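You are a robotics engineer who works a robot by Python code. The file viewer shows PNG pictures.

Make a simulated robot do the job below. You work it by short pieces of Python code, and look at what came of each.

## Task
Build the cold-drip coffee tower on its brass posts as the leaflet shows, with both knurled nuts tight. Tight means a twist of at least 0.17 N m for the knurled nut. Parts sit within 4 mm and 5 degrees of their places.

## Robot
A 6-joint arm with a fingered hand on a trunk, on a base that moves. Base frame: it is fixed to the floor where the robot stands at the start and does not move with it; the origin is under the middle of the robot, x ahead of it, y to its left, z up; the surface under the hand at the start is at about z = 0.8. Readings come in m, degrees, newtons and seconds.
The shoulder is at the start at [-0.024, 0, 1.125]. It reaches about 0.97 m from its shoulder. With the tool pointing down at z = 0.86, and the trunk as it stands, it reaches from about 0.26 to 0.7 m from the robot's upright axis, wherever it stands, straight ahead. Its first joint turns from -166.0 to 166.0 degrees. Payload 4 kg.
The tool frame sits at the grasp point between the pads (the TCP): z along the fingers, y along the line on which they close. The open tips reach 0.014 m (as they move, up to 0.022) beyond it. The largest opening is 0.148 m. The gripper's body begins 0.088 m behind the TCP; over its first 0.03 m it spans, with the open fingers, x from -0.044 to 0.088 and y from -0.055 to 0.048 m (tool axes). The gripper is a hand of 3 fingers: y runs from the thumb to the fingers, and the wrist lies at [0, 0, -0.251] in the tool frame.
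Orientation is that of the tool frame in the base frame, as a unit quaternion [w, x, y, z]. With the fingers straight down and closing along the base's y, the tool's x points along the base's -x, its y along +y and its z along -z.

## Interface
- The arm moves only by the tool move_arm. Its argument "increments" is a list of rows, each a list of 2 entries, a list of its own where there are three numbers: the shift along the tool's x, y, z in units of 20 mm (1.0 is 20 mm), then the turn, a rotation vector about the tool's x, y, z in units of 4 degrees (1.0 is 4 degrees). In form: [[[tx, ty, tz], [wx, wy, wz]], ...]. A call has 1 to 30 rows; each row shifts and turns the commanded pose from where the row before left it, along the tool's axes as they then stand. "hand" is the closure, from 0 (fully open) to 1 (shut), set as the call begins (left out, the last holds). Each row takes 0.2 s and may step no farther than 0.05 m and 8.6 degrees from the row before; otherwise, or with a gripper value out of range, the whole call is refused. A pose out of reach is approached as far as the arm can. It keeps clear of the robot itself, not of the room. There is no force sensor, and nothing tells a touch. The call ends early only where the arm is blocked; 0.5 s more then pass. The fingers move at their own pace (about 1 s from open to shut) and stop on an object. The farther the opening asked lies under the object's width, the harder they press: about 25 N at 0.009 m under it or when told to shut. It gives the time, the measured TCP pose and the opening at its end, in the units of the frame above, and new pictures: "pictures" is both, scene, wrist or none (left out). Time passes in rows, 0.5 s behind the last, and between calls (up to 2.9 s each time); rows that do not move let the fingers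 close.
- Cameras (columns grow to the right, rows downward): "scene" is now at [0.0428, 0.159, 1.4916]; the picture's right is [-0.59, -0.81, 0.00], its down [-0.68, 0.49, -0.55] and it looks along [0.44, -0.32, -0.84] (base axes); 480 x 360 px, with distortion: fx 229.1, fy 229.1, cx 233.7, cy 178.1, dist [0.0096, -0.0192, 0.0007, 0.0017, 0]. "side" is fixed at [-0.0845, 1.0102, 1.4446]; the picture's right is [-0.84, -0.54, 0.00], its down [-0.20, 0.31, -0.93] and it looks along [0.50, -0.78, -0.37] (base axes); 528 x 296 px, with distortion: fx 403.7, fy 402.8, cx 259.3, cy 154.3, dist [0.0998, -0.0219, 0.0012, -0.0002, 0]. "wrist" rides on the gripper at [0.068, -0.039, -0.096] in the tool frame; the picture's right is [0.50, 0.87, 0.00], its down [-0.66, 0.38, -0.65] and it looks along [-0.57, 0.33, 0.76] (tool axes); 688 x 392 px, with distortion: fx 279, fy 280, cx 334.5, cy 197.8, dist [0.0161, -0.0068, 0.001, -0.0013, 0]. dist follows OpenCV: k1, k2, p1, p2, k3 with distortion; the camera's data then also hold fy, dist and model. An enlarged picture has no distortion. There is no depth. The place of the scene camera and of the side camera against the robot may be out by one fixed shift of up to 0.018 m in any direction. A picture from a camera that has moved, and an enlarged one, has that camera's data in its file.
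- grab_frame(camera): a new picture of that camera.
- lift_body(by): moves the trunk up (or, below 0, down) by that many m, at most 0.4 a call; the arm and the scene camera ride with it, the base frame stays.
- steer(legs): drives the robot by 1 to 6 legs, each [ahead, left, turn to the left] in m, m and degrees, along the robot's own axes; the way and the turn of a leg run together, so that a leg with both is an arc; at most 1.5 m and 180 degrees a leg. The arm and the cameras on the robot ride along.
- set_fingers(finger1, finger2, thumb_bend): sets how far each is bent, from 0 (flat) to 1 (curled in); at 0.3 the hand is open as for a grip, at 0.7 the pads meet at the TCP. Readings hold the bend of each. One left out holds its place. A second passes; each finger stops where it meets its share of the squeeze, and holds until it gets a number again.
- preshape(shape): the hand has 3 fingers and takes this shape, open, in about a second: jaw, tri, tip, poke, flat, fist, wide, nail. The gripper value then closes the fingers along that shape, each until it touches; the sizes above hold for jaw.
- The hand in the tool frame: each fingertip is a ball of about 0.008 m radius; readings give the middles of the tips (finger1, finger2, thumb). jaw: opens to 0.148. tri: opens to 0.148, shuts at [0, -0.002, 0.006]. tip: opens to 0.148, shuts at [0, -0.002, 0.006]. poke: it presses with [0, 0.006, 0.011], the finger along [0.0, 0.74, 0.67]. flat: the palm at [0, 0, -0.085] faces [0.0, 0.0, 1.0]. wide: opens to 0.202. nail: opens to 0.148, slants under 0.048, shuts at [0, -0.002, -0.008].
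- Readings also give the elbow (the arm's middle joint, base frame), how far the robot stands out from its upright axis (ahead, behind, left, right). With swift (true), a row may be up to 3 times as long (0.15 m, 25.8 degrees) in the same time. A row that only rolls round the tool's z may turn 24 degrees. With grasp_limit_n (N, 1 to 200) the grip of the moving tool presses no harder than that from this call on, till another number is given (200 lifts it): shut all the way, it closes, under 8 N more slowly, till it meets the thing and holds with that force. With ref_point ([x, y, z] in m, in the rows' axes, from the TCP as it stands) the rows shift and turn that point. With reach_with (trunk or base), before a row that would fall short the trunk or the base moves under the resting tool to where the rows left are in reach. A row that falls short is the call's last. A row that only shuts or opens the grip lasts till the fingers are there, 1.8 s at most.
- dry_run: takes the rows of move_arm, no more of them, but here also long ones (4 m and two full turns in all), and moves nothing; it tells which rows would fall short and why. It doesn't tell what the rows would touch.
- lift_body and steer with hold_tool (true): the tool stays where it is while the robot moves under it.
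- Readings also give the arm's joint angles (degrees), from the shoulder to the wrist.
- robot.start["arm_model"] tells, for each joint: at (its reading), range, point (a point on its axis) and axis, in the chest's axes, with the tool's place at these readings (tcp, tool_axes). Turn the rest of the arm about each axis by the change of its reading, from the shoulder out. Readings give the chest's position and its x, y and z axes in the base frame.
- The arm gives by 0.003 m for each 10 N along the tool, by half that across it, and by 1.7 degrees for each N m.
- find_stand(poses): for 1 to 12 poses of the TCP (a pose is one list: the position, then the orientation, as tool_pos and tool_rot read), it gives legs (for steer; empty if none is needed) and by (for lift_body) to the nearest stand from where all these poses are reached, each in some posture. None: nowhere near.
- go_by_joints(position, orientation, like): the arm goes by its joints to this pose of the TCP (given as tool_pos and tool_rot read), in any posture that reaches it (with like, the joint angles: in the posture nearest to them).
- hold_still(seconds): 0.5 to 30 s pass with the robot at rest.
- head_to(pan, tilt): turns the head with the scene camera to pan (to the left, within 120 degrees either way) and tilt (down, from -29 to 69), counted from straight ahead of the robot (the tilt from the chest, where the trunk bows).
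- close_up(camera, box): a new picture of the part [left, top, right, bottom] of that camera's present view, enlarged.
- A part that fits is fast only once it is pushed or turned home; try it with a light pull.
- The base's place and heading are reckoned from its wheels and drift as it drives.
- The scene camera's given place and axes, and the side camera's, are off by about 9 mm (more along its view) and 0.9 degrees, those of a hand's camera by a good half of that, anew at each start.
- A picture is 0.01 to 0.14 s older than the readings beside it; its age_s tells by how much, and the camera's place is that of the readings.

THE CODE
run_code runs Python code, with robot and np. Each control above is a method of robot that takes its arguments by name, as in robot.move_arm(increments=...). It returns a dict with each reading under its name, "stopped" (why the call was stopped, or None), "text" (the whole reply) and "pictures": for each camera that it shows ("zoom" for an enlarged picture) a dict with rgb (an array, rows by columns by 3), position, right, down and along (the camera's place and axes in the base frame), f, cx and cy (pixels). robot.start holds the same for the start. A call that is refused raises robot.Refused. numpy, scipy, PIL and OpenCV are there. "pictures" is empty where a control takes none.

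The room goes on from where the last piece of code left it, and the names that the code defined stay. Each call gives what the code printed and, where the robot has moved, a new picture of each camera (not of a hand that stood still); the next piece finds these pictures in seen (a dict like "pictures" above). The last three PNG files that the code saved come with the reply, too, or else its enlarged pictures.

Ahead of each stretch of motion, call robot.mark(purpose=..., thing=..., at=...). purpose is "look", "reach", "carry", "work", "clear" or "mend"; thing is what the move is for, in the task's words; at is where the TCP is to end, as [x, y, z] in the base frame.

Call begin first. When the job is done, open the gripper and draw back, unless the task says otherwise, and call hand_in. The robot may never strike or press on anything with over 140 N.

Request:
begin()

```text
The code runs in /workdir/runs/start0.
time_s: 0.0
tool_pos: [0.3315, 0.0995, 1.1941]
tool_rot: [0.0, 0.0, 1.0, 0.0]
gripper_width: 0.1482
shape: jaw
bend: [0.3, 0.3, 0.3]
fingertips: [[0.0718, 0.0408, 0.0064], [-0.0702, 0.0416, 0.0063], [-0.0005, -0.0815, 0.0055]]
joint angles: [-18.0, -9.1, 0.0, 107.5, -2.4, 74.4, -71.5]
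elbow: [0.0038, -0.0089, 1.5009]
trunk travel left (down, up): [-0.275, 0.042]
robot x, y, heading: [0.0001, -0.0008, 0.1]
stands out: [0.413, 0.278, 0.353, 0.26]
chest position: [-0.0533, 0.0002, 1.1299]
chest axes: [[0.9912, 0.0, -0.1322], [0.0, 1.0, 0.0], [0.1322, 0.0, 0.9912]]
head pan, tilt: [-35.9, 56.8]
at 0 s; pictures: scene, wrist, side
```

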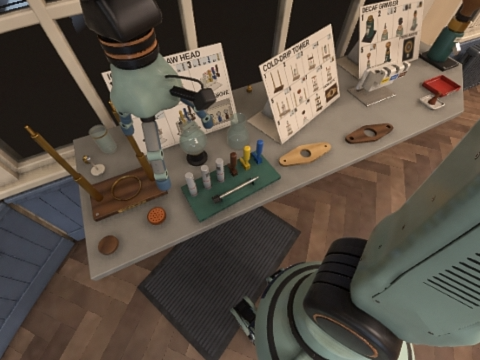

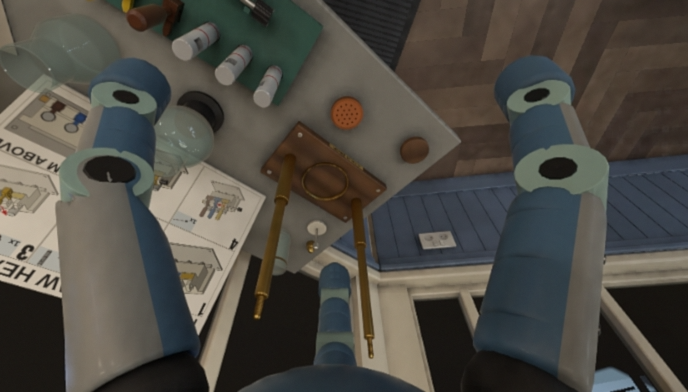

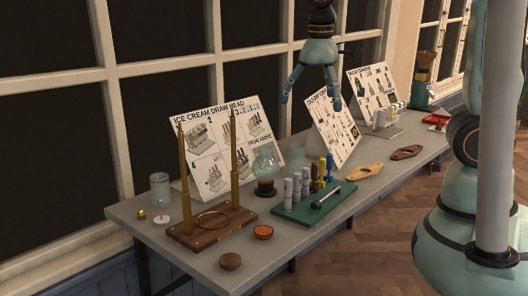

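```python
from PIL import Image
import cv2
def save(p,name,scale=1):
    im=Image.fromarray(np.asarray(p['rgb']).astype(np.uint8))
    if scale!=1: im=im.resize((int(im.width*scale),int(im.height*scale)),Image.LANCZOS)
    im.save(name)
print(robot.start.keys())
print(robot.start['arm_model'])
r=robot.close_up(camera='scene',box=[250,15,350,150])
print(r['text']); print({k:v for k,v in r['pictures']['zoom'].items() if k!='rgb'}, r['pictures']['zoom']['rgb'].shape)
save(r['pictures']['zoom'],'a.png')
r=robot.close_up(camera='scene',box=[10,90,190,270])
save(r['pictures']['zoom'],'b.png')
r=robot.close_up(camera='side',box=[110,90,330,290])
save(r['pictures']['zoom'],'c.png')
```

```text
dict_keys(['stopped', 'text', 'time_s', 'tool_pos', 'tool_rot', 'gripper_width', 'shape', 'bend', 'fingertips', 'joint angles', 'elbow', 'trunk travel left (down, up)', 'robot x, y, heading', 'stands out', 'chest position', 'chest axes', 'head pan, tilt', 'pictures', 'arm_model'])
{'at': [-17.98, -9.12, 0.0, 107.54, -2.43, 74.36, -71.5], 'range': [[-164.0, 164.0], [-84.0, 118.0], [0.0, 0.0], [2.0, 147.0], [-164.0, 164.0], [-115.0, 115.0], [-172.0, 172.0]], 'point': [[0.03, 0.0, -0.1675], [0.03, 0.0, 0.0], [0.0131, -0.0055, 0.1109], [0.0092, -0.0067, 0.3757], [0.1186, 0.0288, 0.3971], [0.3397, 0.1005, 0.3627], [0.349, 0.1005, 0.2933]], 'axis': [[0.0, 0.0, -1.0], [-0.3087, 0.9512, 0.0], [0.0, 0.0, 0.0], [-0.3087, 0.9512, 0.0], [0.9409, 0.3053, -0.1464], [-0.3143, 0.9484, -0.042], [0.1324, 0.0, -0.9912]], 'slides': [False, False, False, False, False, False, False], 'tcp': [0.3729, 0.1005, 0.1142], 'tool_axes': [[-0.9912, 0.0002, -0.1324], [0.0002, 1.0, 0.0], [0.1324, 0.0, -0.9912]]}
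2.64 times; it has an f, cx and cy of its own
{'position': array([0.0428, 0.159 , 1.4916]), 'right': array([-0.5868, -0.8098,  0.    ]), 'down': array([-0.6778,  0.4912, -0.5471]), 'along': array([ 0.443 , -0.321 , -0.8371]), 'f': 605.0, 'cx': 64.9, 'cy': 432.3, 'age_s': 0.042} (358, 480, 3)
at 0 s; pictures: a.png, b.png, c.png
```

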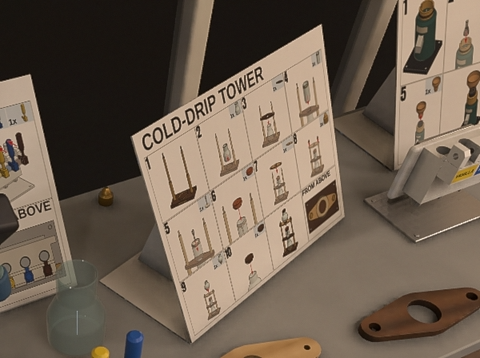

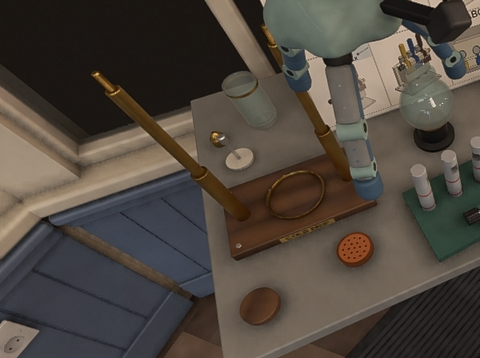

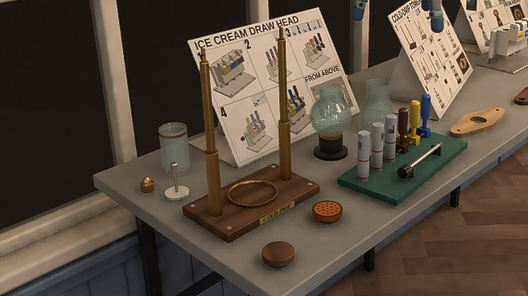

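```python
def zoom(cam,box,name=None,scale=1):
    r=robot.close_up(camera=cam,box=box)
    p=r['pictures']['zoom']
    if name: save(p,name,scale)
    return p
p=zoom('scene',[258,40,318,90],'a.png',2)
print(p['f'],p['rgb'].shape)
p=zoom('scene',[268,85,328,145],'b.png',2)
p=zoom('scene',[290,25,350,110],'c.png',2)
```

```text
1637.0 (358, 480, 3)
at 0 s; pictures: a.png, b.png, c.png
```

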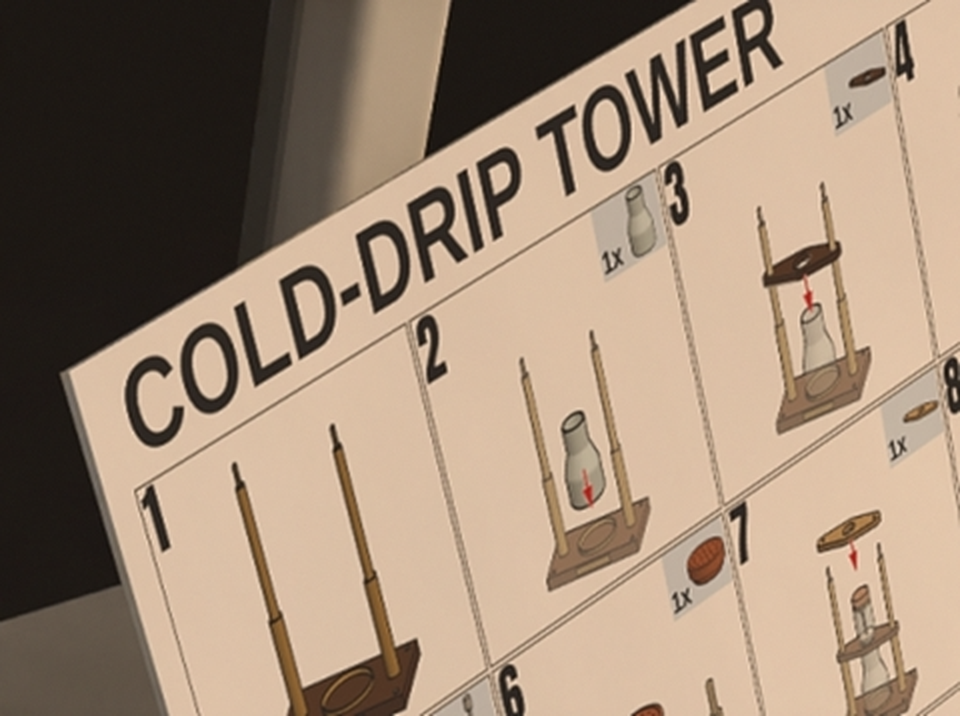

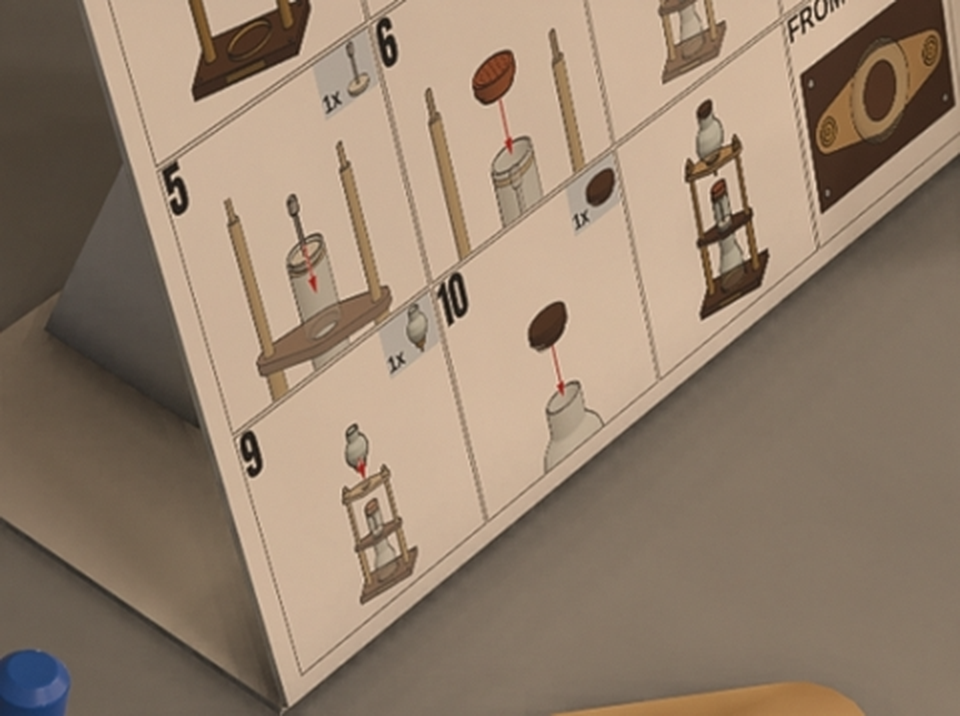

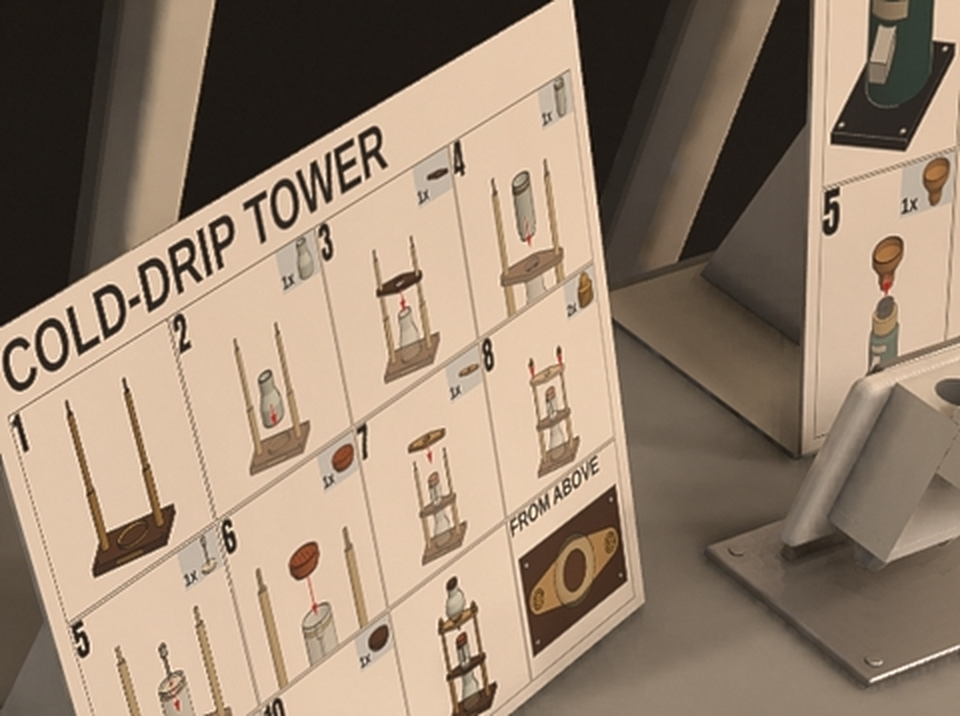

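```python
p=zoom('scene',[300,28,345,75],'a.png',2)
print(p['f'],p['rgb'].shape)
p=zoom('scene',[295,65,345,115],'b.png',2)
p=zoom('scene',[268,80,310,125],'c.png',2)
```

```text
1733.0 (358, 480, 3)
at 0 s; pictures: a.png, b.png, c.png
```

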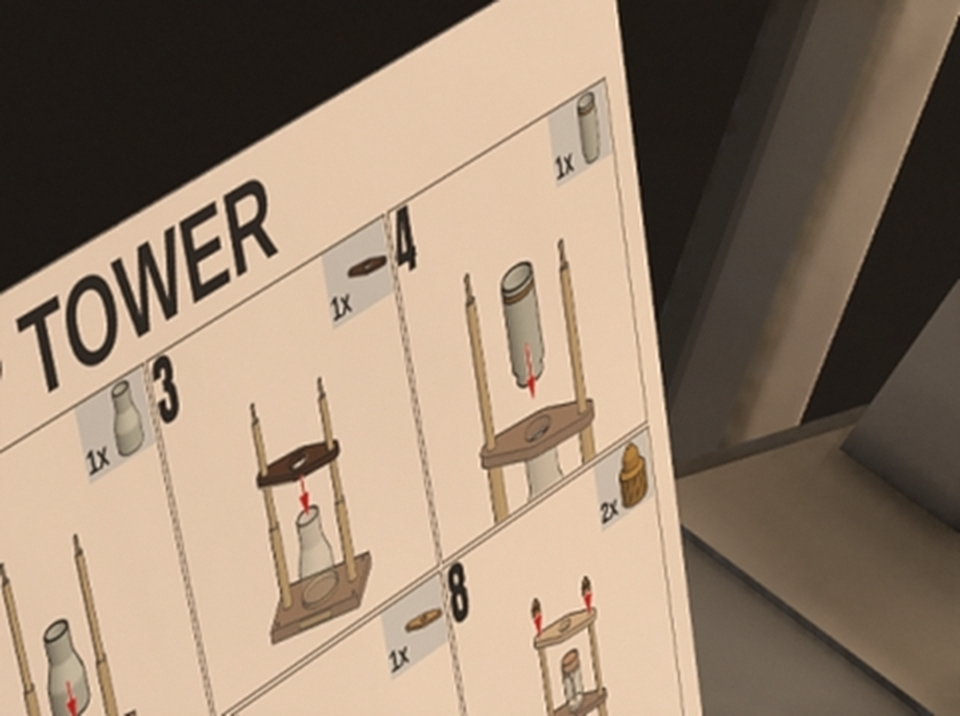

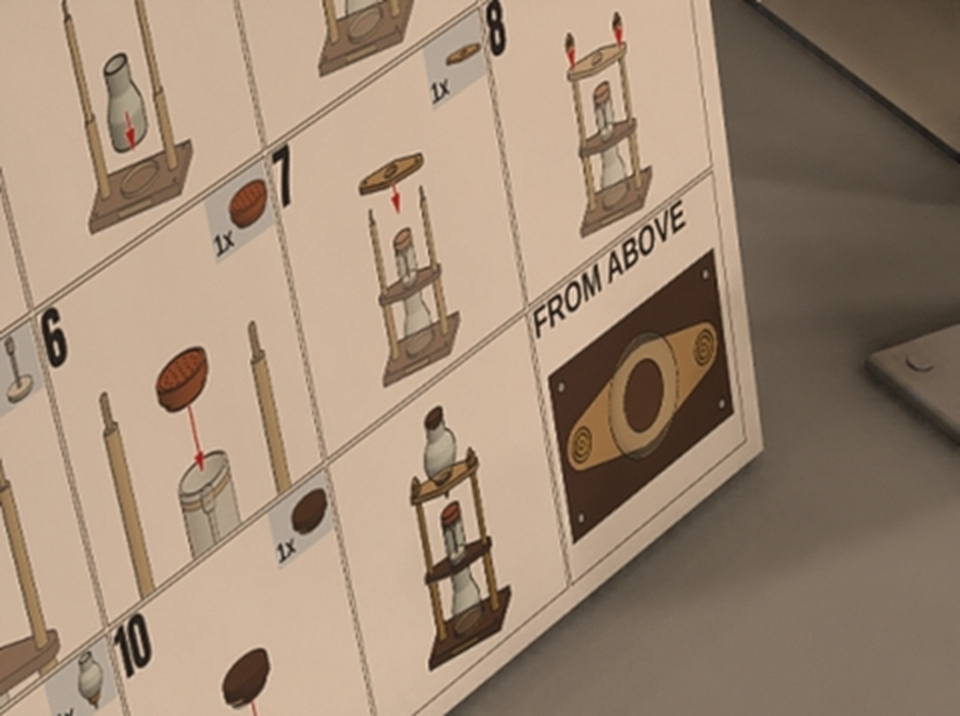

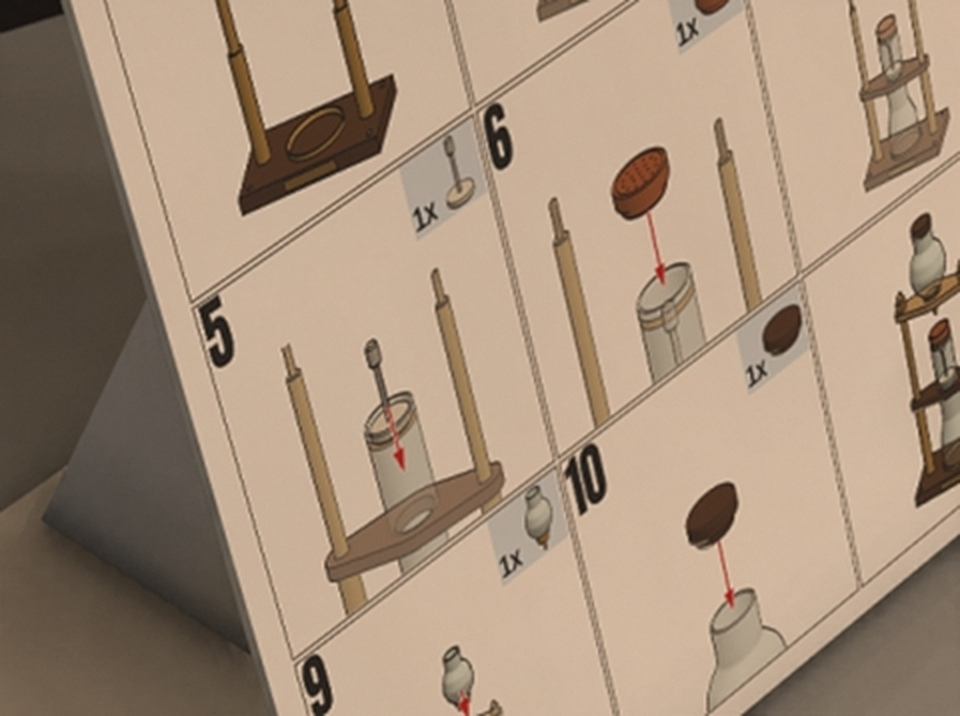

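```python
p=zoom('side',[125,160,215,240],'a.png',2)
p=zoom('side',[160,190,285,275],'b.png',2)
p=zoom('side',[235,130,330,215],'c.png',2)
```

```text
at 0 s; pictures: a.png, b.png, c.png
```

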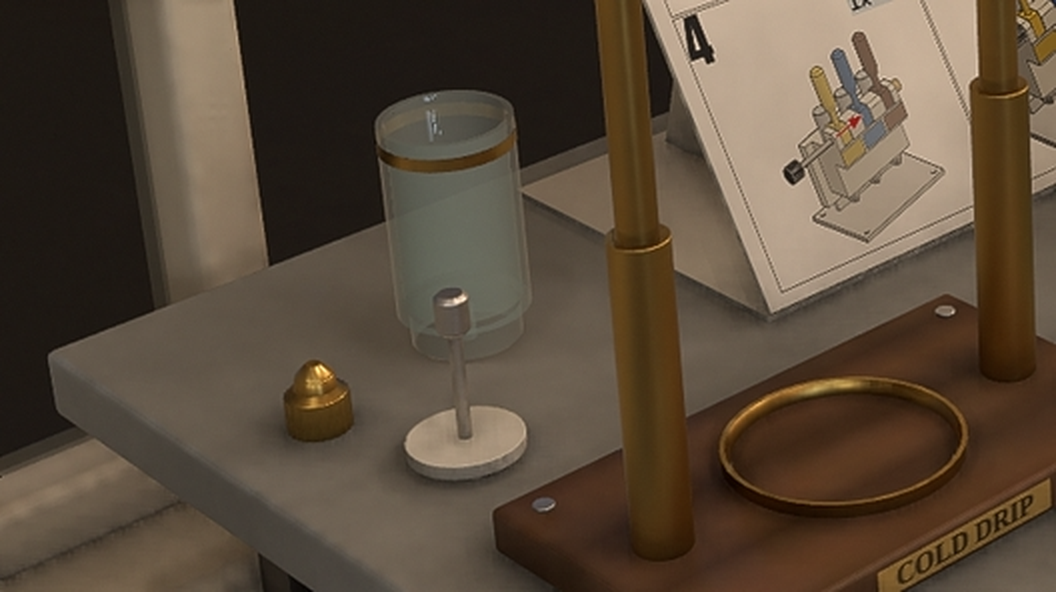

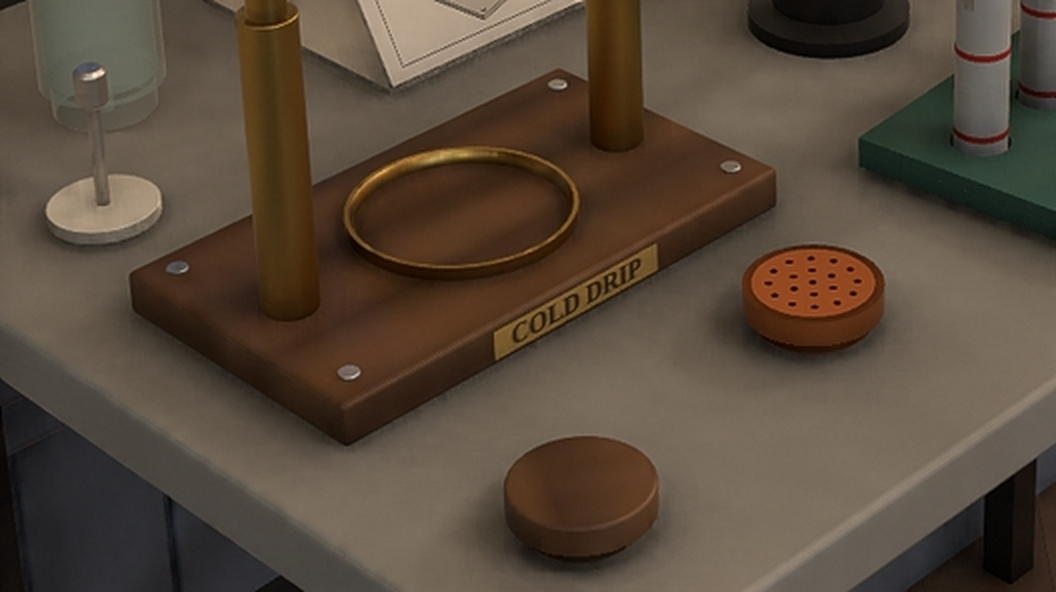

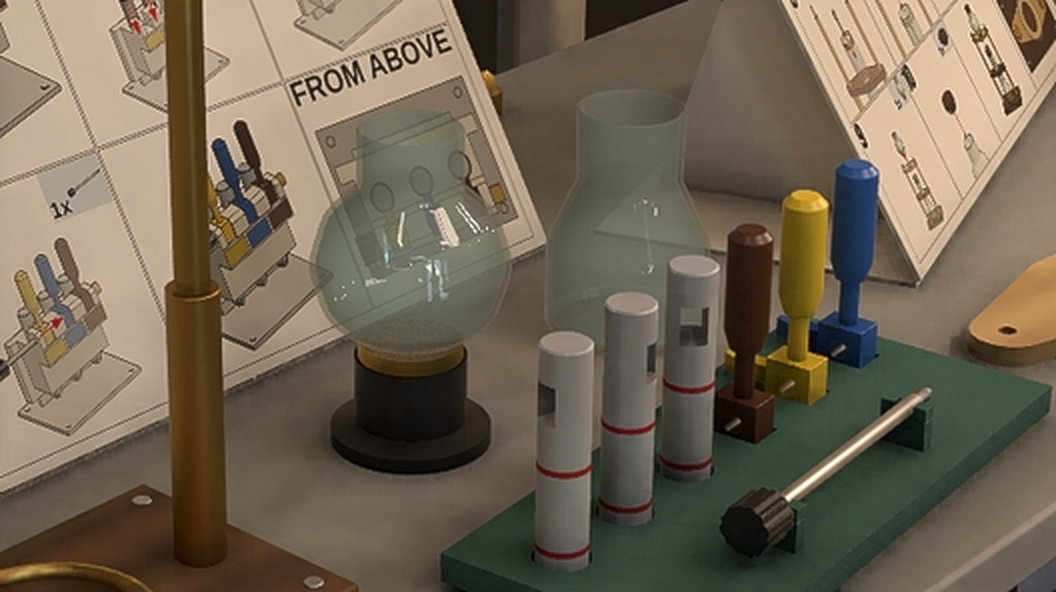

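```python
p=zoom('wrist',[250,180,400,370],'a.png',1.5)
p=zoom('wrist',[260,85,440,230],'b.png',1.5)
p=zoom('wrist',[0,10,240,180],'c.png',1.5)
```

```text
at 0 s; pictures: a.png, b.png, c.png
```

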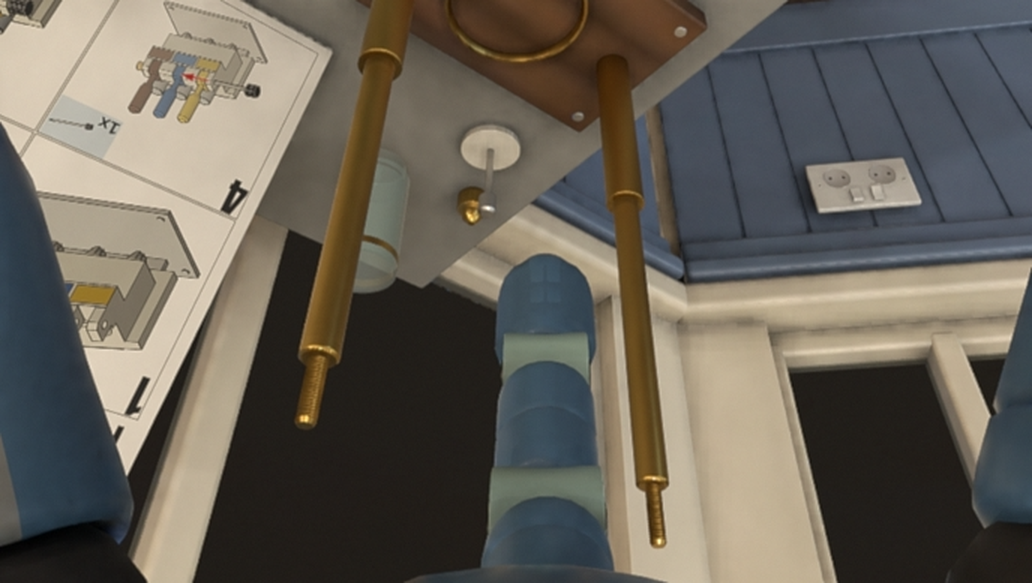

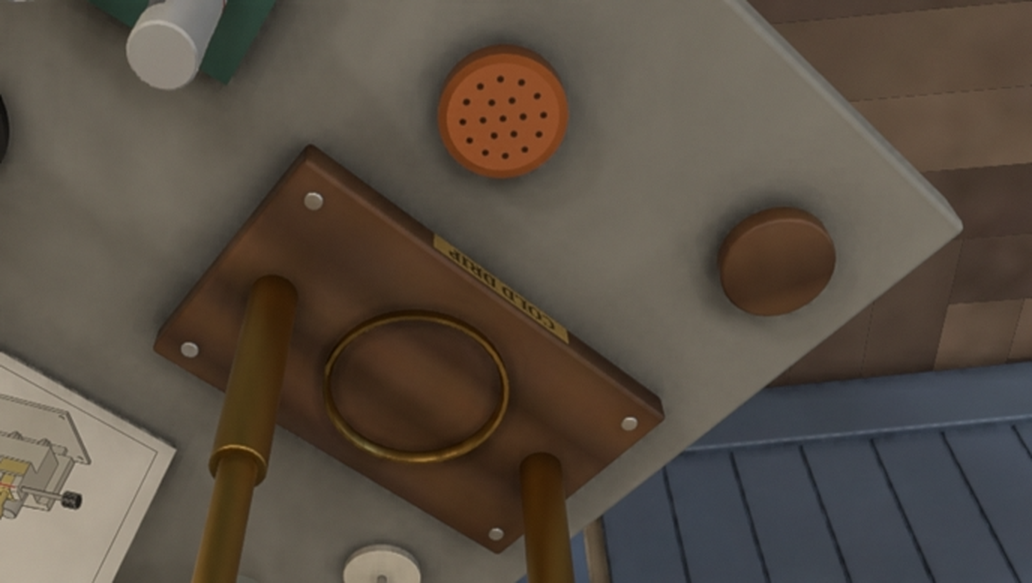

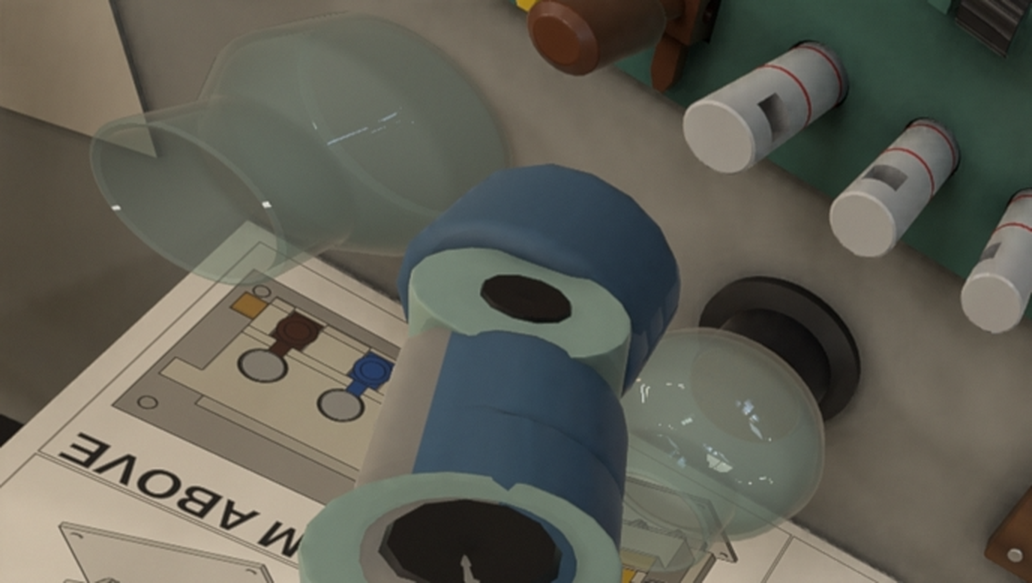

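```python
from scipy.spatial.transform import Rotation as Rot
from scipy.optimize import least_squares
np.set_printoptions(precision=4,suppress=True,linewidth=160)
print({k:v for k,v in robot.start['pictures']['wrist'].items() if k!='rgb'})
def Rcam(p): return np.array([p['right'],p['down'],p['along']],float).T
def normpt(p,u,v):
    fy=p.get('fy',p['f'])
    if 'dist' in p and p['dist'] is not None:
        K=np.array([[p['f'],0,p['cx']],[0,fy,p['cy']],[0,0,1]])
        x=cv2.undistortPoints(np.array([[[u,v]]],float),K,np.array(p['dist'],float))[0,0]
        return np.array([x[0],x[1],1.])
    return np.array([(u-p['cx'])/p['f'],(v-p['cy'])/fy,1.])
def ray(p,u,v):
    d=Rcam(p)@normpt(p,u,v); return d/np.linalg.norm(d)
def hit(p,u,v,z):
    d=ray(p,u,v); o=np.array(p['position']); return o+d*(z-o[2])/d[2]
def proj(p,X):
    X=np.atleast_2d(X); c=(X-np.array(p['position']))@Rcam(p)
    x=c[:,0]/c[:,2]; y=c[:,1]/c[:,2]
    if 'dist' in p and p['dist'] is not None:
        k1,k2,p1,p2,k3=p['dist']; r2=x*x+y*y; s=1+k1*r2+k2*r2**2+k3*r2**3
        x,y=x*s+2*p1*x*y+p2*(r2+2*x*x), y*s+p1*(r2+2*y*y)+2*p2*x*y
    return np.c_[p['f']*x+p['cx'],p.get('fy',p['f'])*y+p['cy']]
def tri(obs):
    A=np.zeros((3,3)); b=np.zeros(3)
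    for p,u,v in obs:
        d=ray(p,u,v); M=np.eye(3)-np.outer(d,d); A+=M; b+=M@np.array(p['position'])
    X=np.linalg.solve(A,b)
    return X,[np.linalg.norm(np.cross(X-np.array(p['position']),ray(p,u,v))) for p,u,v in obs]
S=robot.start['pictures']
sc,wr,sd=S['scene'],S['wrist'],S['side']
pts={'orange':[(sc,156.5,215),(wr,346.5,112.5),(sd,263.5,231)],
'lid':[(sc,108,244),(wr,414.5,151),(sd,230,259)],
'postL':[(sc,27,127),(wr,371,356),(sd,179,124)],
'postR':[(wr,257.5,318),(sd,232,110)],
'filter':[(sc,98,169),(wr,316.5,228),(sd,161.5,219)],
'nut1':[(sc,87,159),(wr,311,247),(sd,141,214)]}
for k,o in pts.items(): print(k,*tri(o))
for k,(u,v) in {'carafe':(238,141),'dark':(369,133),'light':(305,154),'nut2':(249,89),'globe':(197,158),'cyl':(109,147),'corner':(91,277),'leafA':(283,143),'leafB':(341,96)}.items():
    print(k,hit(sc,u,v,0.80))
p=zoom('scene',[225,65,285,125],'a.png',2)
p=zoom('scene',[270,110,400,175],'b.png',2)
p=zoom('scene',[170,100,270,190],'c.png',2)
```

```text
{'position': array([0.263 , 0.0611, 1.2886]), 'right': array([-0.4995,  0.8662,  0.0012]), 'down': array([0.6556, 0.3772, 0.6542]), 'along': array([ 0.5662,  0.3276, -0.7563]), 'f': 279.0, 'cx': 334.5, 'cy': 197.8, 'fy': 280.0, 'dist': array([ 0.0161, -0.0068,  0.001 , -0.0013,  0.    ]), 'model': 'radial', 'age_s': 0.019}
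orange [0.4317 0.1828 0.8218] [np.float64(0.0035991062527814836), np.float64(0.0005208279713533095), np.float64(0.003581810793199157)]
lid [0.4318 0.3381 0.8228] [np.float64(0.004535081624270666), np.float64(0.0007305659878447318), np.float64(0.00474885674537054)]
postL [0.6002 0.3119 1.1407] [np.float64(0.0016359225359492517), np.float64(0.002934279890386857), np.float64(0.0031722067603350483)]
postR [0.5671 0.1386 1.1427] [np.float64(0.0016065873849804148), np.float64(0.0016065873849806826)]
filter [0.7312 0.2782 0.8108] [np.float64(0.00395416688670794), np.float64(0.0017724537008086015), np.float64(0.005088776817152859)]
nut1 [0.7971 0.2965 0.8163] [np.float64(0.004678263175649463), np.float64(0.0016369561800362719), np.float64(0.005353924182894914)]
carafe [ 0.5434 -0.2251  0.8   ]
dark [ 0.2618 -0.6886  0.8   ]
light [ 0.3373 -0.3946  0.8   ]
nut2 [ 0.7821 -0.4677  0.8   ]
globe [ 0.5657 -0.0464  0.8   ]
cyl [0.8184 0.2078 0.8   ]
corner [0.3758 0.4152 0.8   ]
leafA [ 0.429  -0.3644  0.8   ]
leafB [ 0.4867 -0.7844  0.8   ]
at 0 s; pictures: a.png, b.png, c.png
```

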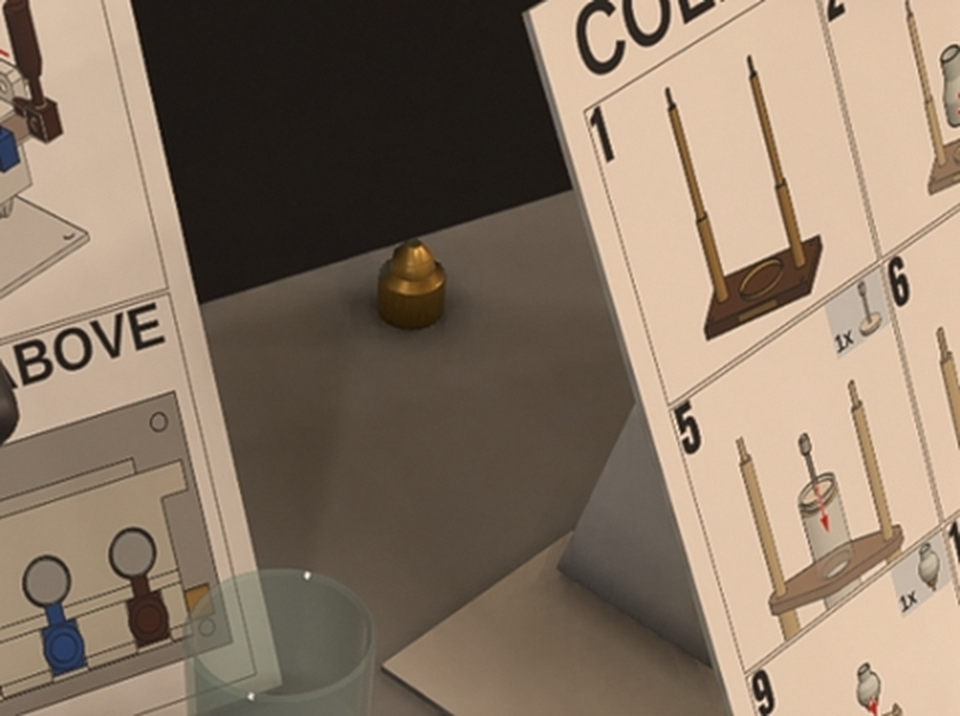

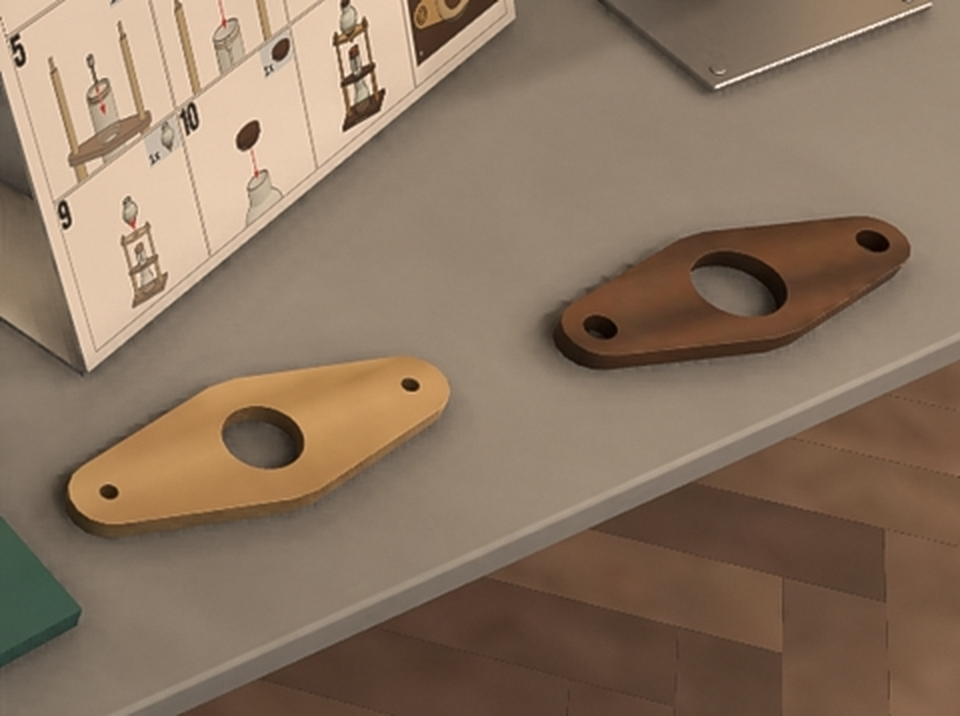

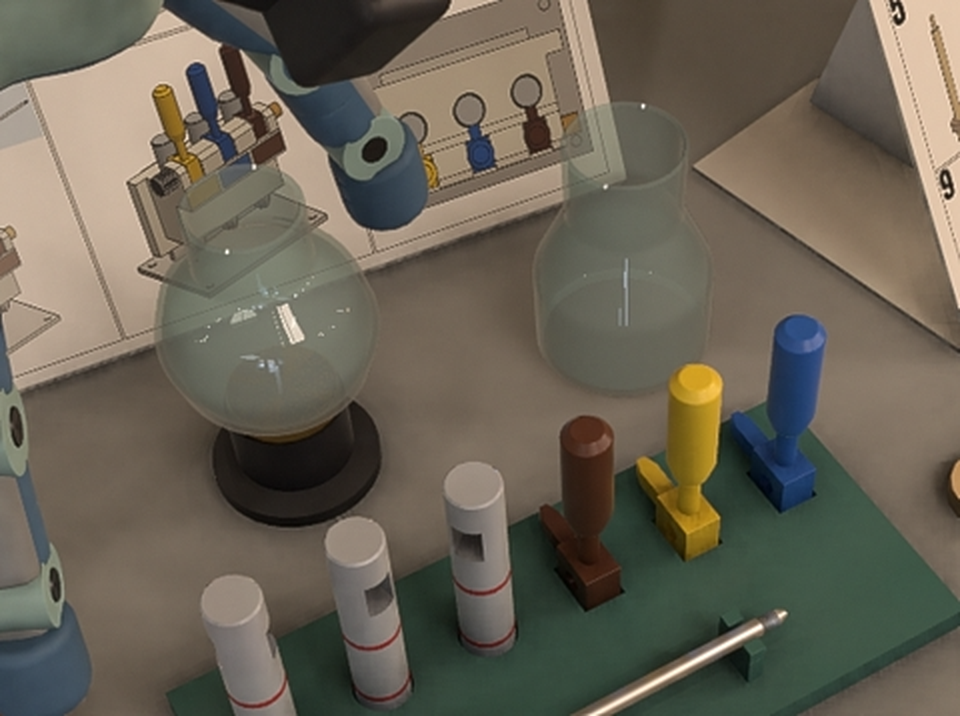

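```python
p=zoom('side',[264,0,528,296],'a.png',2)
p=zoom('scene',[130,170,480,360],'b.png',2)
p=zoom('scene',[0,0,240,180],'c.png',2)
```

```text
at 0 s; pictures: a.png, b.png, c.png
```

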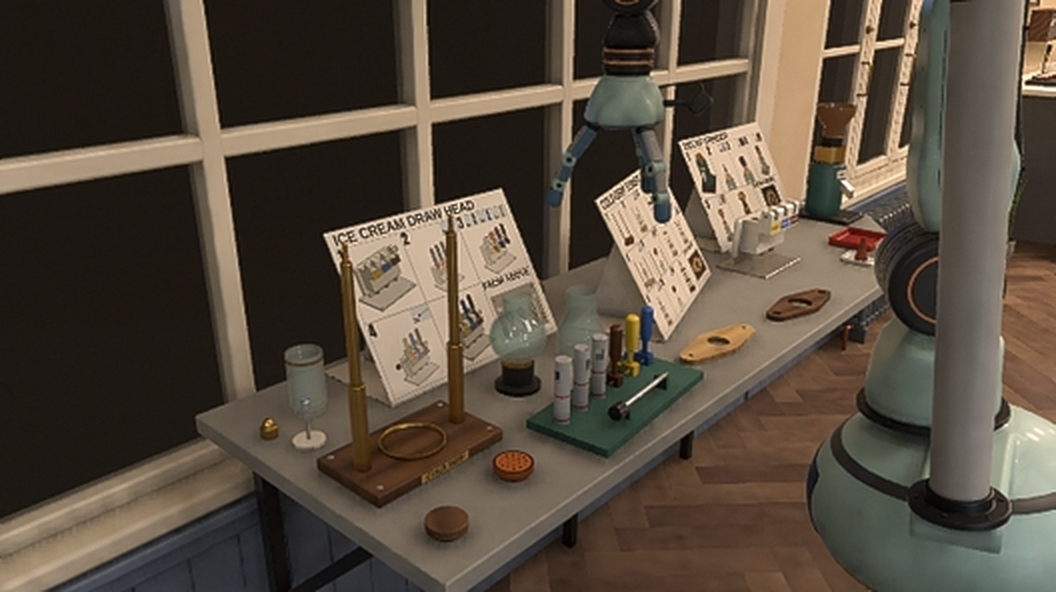

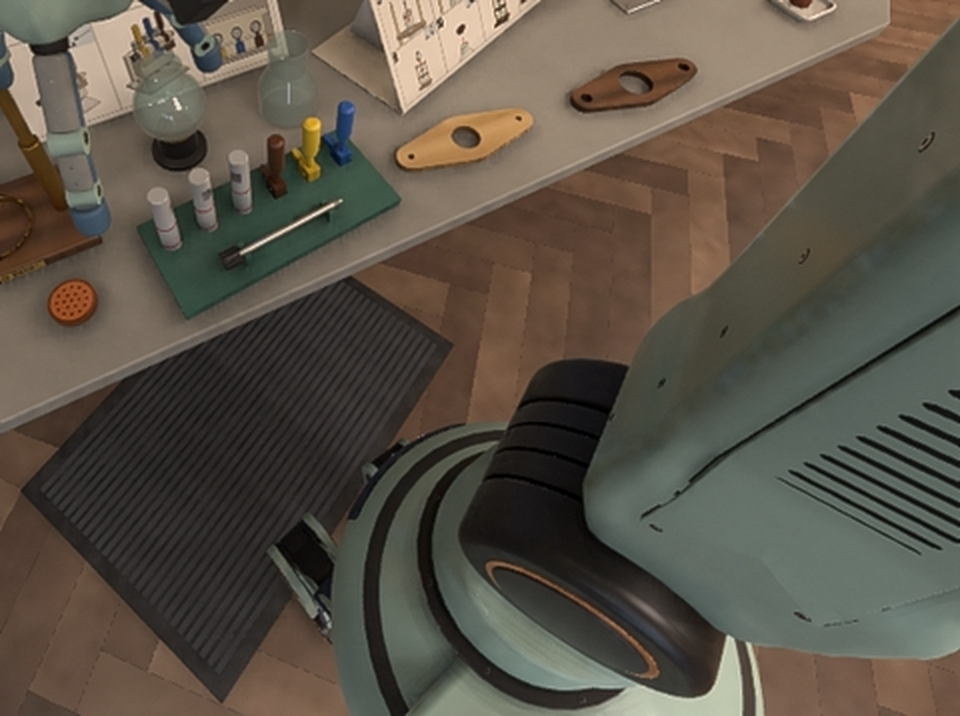

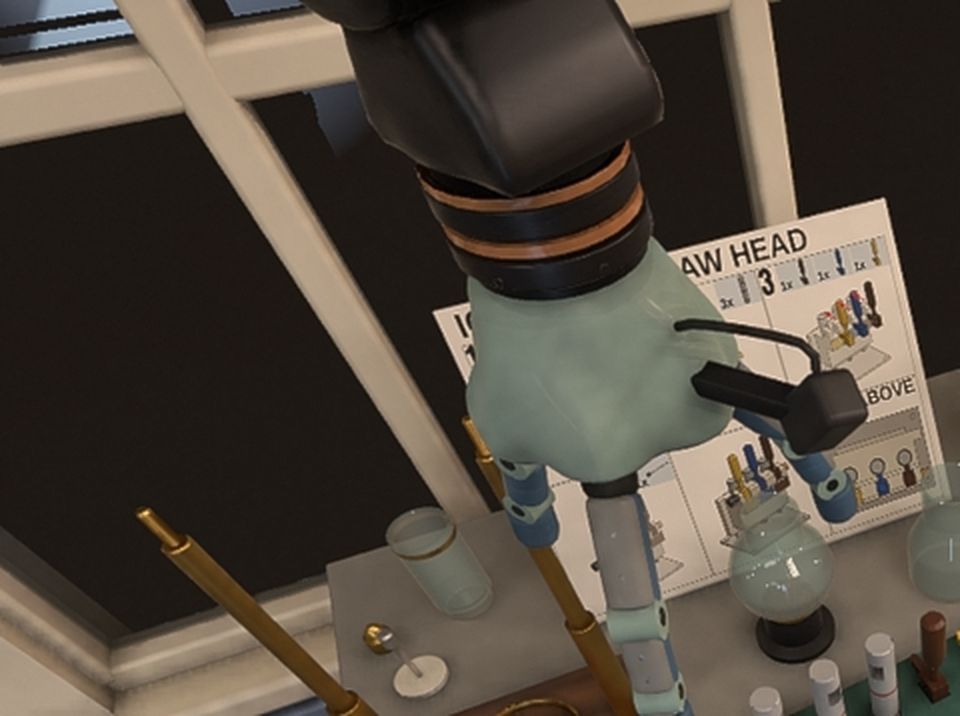

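```python
import time
t=time.time(); p=zoom('scene',[80,150,160,210]); print(time.time()-t,{k:v for k,v in p.items() if k!='rgb'},p['rgb'].shape)
t=time.time(); p=zoom('wrist',[260,110,374,175]); print(time.time()-t,{k:v for k,v in p.items() if k!='rgb'},p['rgb'].shape)
t=time.time(); p=zoom('side',[160,200,248,249]); print(time.time()-t,{k:v for k,v in p.items() if k!='rgb'},p['rgb'].shape)
print(hit(sd,285,273,0),hit(sd,343,229,0))
for u,v in [(91,277),(200,232),(300,188),(400,140),(465,110),(77,138),(235,88),(330,62)]: print(u,v,hit(sc,u,v,0.8))
```

```text
1.1613972187042236 {'position': array([0.0428, 0.159 , 1.4916]), 'right': array([-0.5868, -0.8098,  0.    ]), 'down': array([-0.6778,  0.4912, -0.5471]), 'along': array([ 0.443 , -0.321 , -0.8371]), 'f': 1367.0, 'cx': 920.1, 'cy': 168.2, 'age_s': 0.042} (358, 480, 3)
1.366166591644287 {'position': array([0.263 , 0.0611, 1.2886]), 'right': array([-0.4995,  0.8662,  0.0012]), 'down': array([0.6556, 0.3772, 0.6542]), 'along': array([ 0.5662,  0.3276, -0.7563]), 'f': 1674.9, 'cx': 448.5, 'cy': 525.0, 'age_s': 0.019} (389, 688, 3)
0.814154863357544 {'position': array([-0.0845,  1.0102,  1.4446]), 'right': array([-0.8403, -0.5421,  0.    ]), 'down': array([-0.2007,  0.3111, -0.9289]), 'along': array([ 0.5036, -0.7806, -0.3703]), 'f': 2439.7, 'cx': 595.7, 'cy': -274.3, 'age_s': 0.029} (296, 528, 3)
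[ 0.7984 -0.6205  0.    ] [ 0.6998 -1.2186  0.    ]
91 277 [0.3758 0.4152 0.8   ]
200 232 [0.3078 0.0972 0.8   ]
300 188 [ 0.2392 -0.2698  0.8   ]
400 140 [ 0.1643 -0.7576  0.8   ]
465 110 [ 0.0938 -1.1718  0.8   ]
77 138 [0.9437 0.2978 0.8   ]
235 88 [ 0.8282 -0.4176  0.8   ]
330 62 [ 0.7101 -0.9637  0.8   ]
at 0 s; pictures: 023_zoom.png, 024_zoom.png, 025_zoom.png
```

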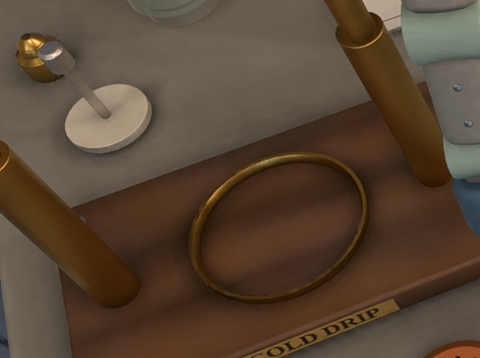

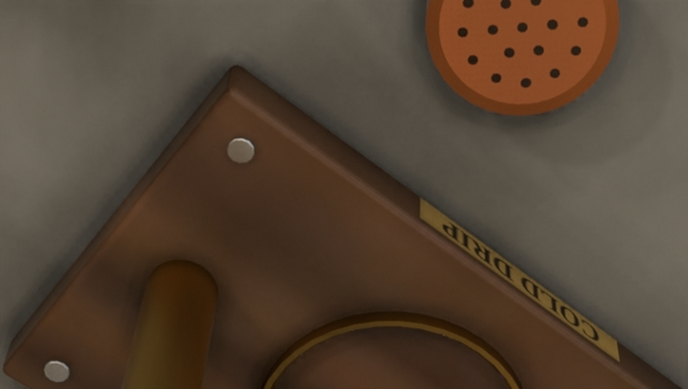

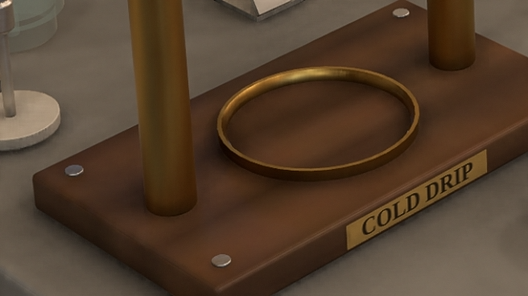

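```python
import pickle,os
SZ={'scene':(480,360),'side':(528,296),'wrist':(688,392)}
F0={'scene':229.1,'side':403.7,'wrist':279.}
PICS={}
STATE={'last':robot.start,'stand':0}
def mosaic(cam,box,name,k=6):
    W,H=SZ[cam]; tw,th=W/k,H/k
    l,t,r_,b=box; l=max(l,0);t=max(t,0);r_=min(r_,W);b=min(b,H)
    nx=max(1,int(np.ceil((r_-l)/(tw*0.94)-1e-6))); ny=max(1,int(np.ceil((b-t)/(th*0.94)-1e-6)))
    xs=np.linspace(l,max(l,r_-tw),nx) if nx>1 else [np.clip((l+r_-tw)/2,0,W-tw)]
    ys=np.linspace(t,max(t,b-th),ny) if ny>1 else [np.clip((t+b-th)/2,0,H-th)]
    tiles=[]
    for y in ys:
        for x in xs:
            x=min(x,W-tw); y=min(y,H-th)
            tiles.append(zoom(cam,[int(round(x)),int(round(y)),min(W,int(round(x+tw))),min(H,int(round(y+th)))]))
    F=F0[cam]*k
    x0=min(-q['cx']/q['f'] for q in tiles); x1=max((q['rgb'].shape[1]-1-q['cx'])/q['f'] for q in tiles)
    y0=min(-q['cy']/q['f'] for q in tiles); y1=max((q['rgb'].shape[0]-1-q['cy'])/q['f'] for q in tiles)
    cx=-x0*F; cy=-y0*F; w=int((x1-x0)*F)+1; h=int((y1-y0)*F)+1
    acc=np.zeros((h,w,3),np.float32); wt=np.zeros((h,w),np.float32)
    for q in tiles:
        s=F/q['f']; M=np.array([[s,0,cx-s*q['cx']],[0,s,cy-s*q['cy']]])
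        hh,ww=q['rgb'].shape[:2]
        m=np.minimum.outer(np.minimum(np.arange(hh),np.arange(hh)[::-1]),np.minimum(np.arange(ww),np.arange(ww)[::-1])).astype(np.float32)
        m=np.clip(m/15,0,1)**2
        mm=cv2.warpAffine(m,M,(w,h)); acc+=cv2.warpAffine(q['rgb'].astype(np.float32),M,(w,h),flags=cv2.INTER_CUBIC,borderMode=cv2.BORDER_REPLICATE)*mm[...,None]; wt+=mm
    img=np.clip(acc/np.maximum(wt,1e-6)[...,None],0,255).astype(np.uint8)
    P={k_:np.array(tiles[0][k_]) for k_ in ('position','right','down','along')}
    L=STATE['last']
    P.update(f=F,cx=cx,cy=cy,rgb=img,cam=cam,stand=STATE['stand'],name=name,tool_pos=np.array(L['tool_pos']),tool_rot=np.array(L['tool_rot']),tips=np.array(L['fingertips']))
    PICS[name]=P
    return P
def crop(P,box,name,scale=1,marks=None,gain=1.0,step=None):
    l,t,r_,b=[int(round(v)) for v in box]
    im=Image.fromarray(P['rgb']).crop((l,t,r_,b))
    if scale!=1: im=im.resize((int(im.width*scale),int(im.height*scale)),Image.BICUBIC)
    a=np.array(im)
    if gain!=1: a=(255*np.clip(a/255.*gain,0,1)**0.85).astype(np.uint8)
    a=np.ascontiguousarray(a)
    T=lambda u,v:((u-l+0.5)*scale-0.5,(v-t+0.5)*scale-0.5)
    if marks is not None:
        for m in marks:
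            m=np.atleast_2d(m)
            for u,v in m:
                x,y=T(u,v)
                if abs(x)<1e4 and abs(y)<1e4: cv2.circle(a,(int(round(x*16)),int(round(y*16))),14 if len(m)>8 else 30,(0,255,255),-1,cv2.LINE_AA,4)
    if step:
        for u in range((l//step+1)*step,r_,step):
            x=int(round(T(u,0)[0])); cv2.line(a,(x,0),(x,8),(255,255,0),1); cv2.putText(a,str(u),(x-14,20),0,0.38,(255,255,0),1,cv2.LINE_AA)
        for v in range((t//step+1)*step,b,step):
            y=int(round(T(0,v)[1])); cv2.line(a,(0,y),(8,y),(255,255,0),1); cv2.putText(a,str(v),(10,y+4),0,0.38,(255,255,0),1,cv2.LINE_AA)
    if name: Image.fromarray(a).save(name)
    return a
t=time.time()
mosaic('scene',[5,15,420,290],'sc0'); mosaic('side',[100,85,440,296],'sd0'); mosaic('wrist',[0,0,690,392],'wr0')
print(time.time()-t,[ (k,P['rgb'].shape) for k,P in PICS.items()])
for k,n in zip(['sc0','sd0','wr0'],'abc'):
    P=PICS[k]; h,w=P['rgb'].shape[:2]; crop(P,[0,0,w,h],n+'.png',1400/w,step=200)
```

```text
141.47422003746033 [('sc0', (1711, 2569, 3)), ('sd0', (1260, 2026, 3)), ('wr0', (2345, 4118, 3))]
at 0 s; pictures: a.png, b.png, c.png
```

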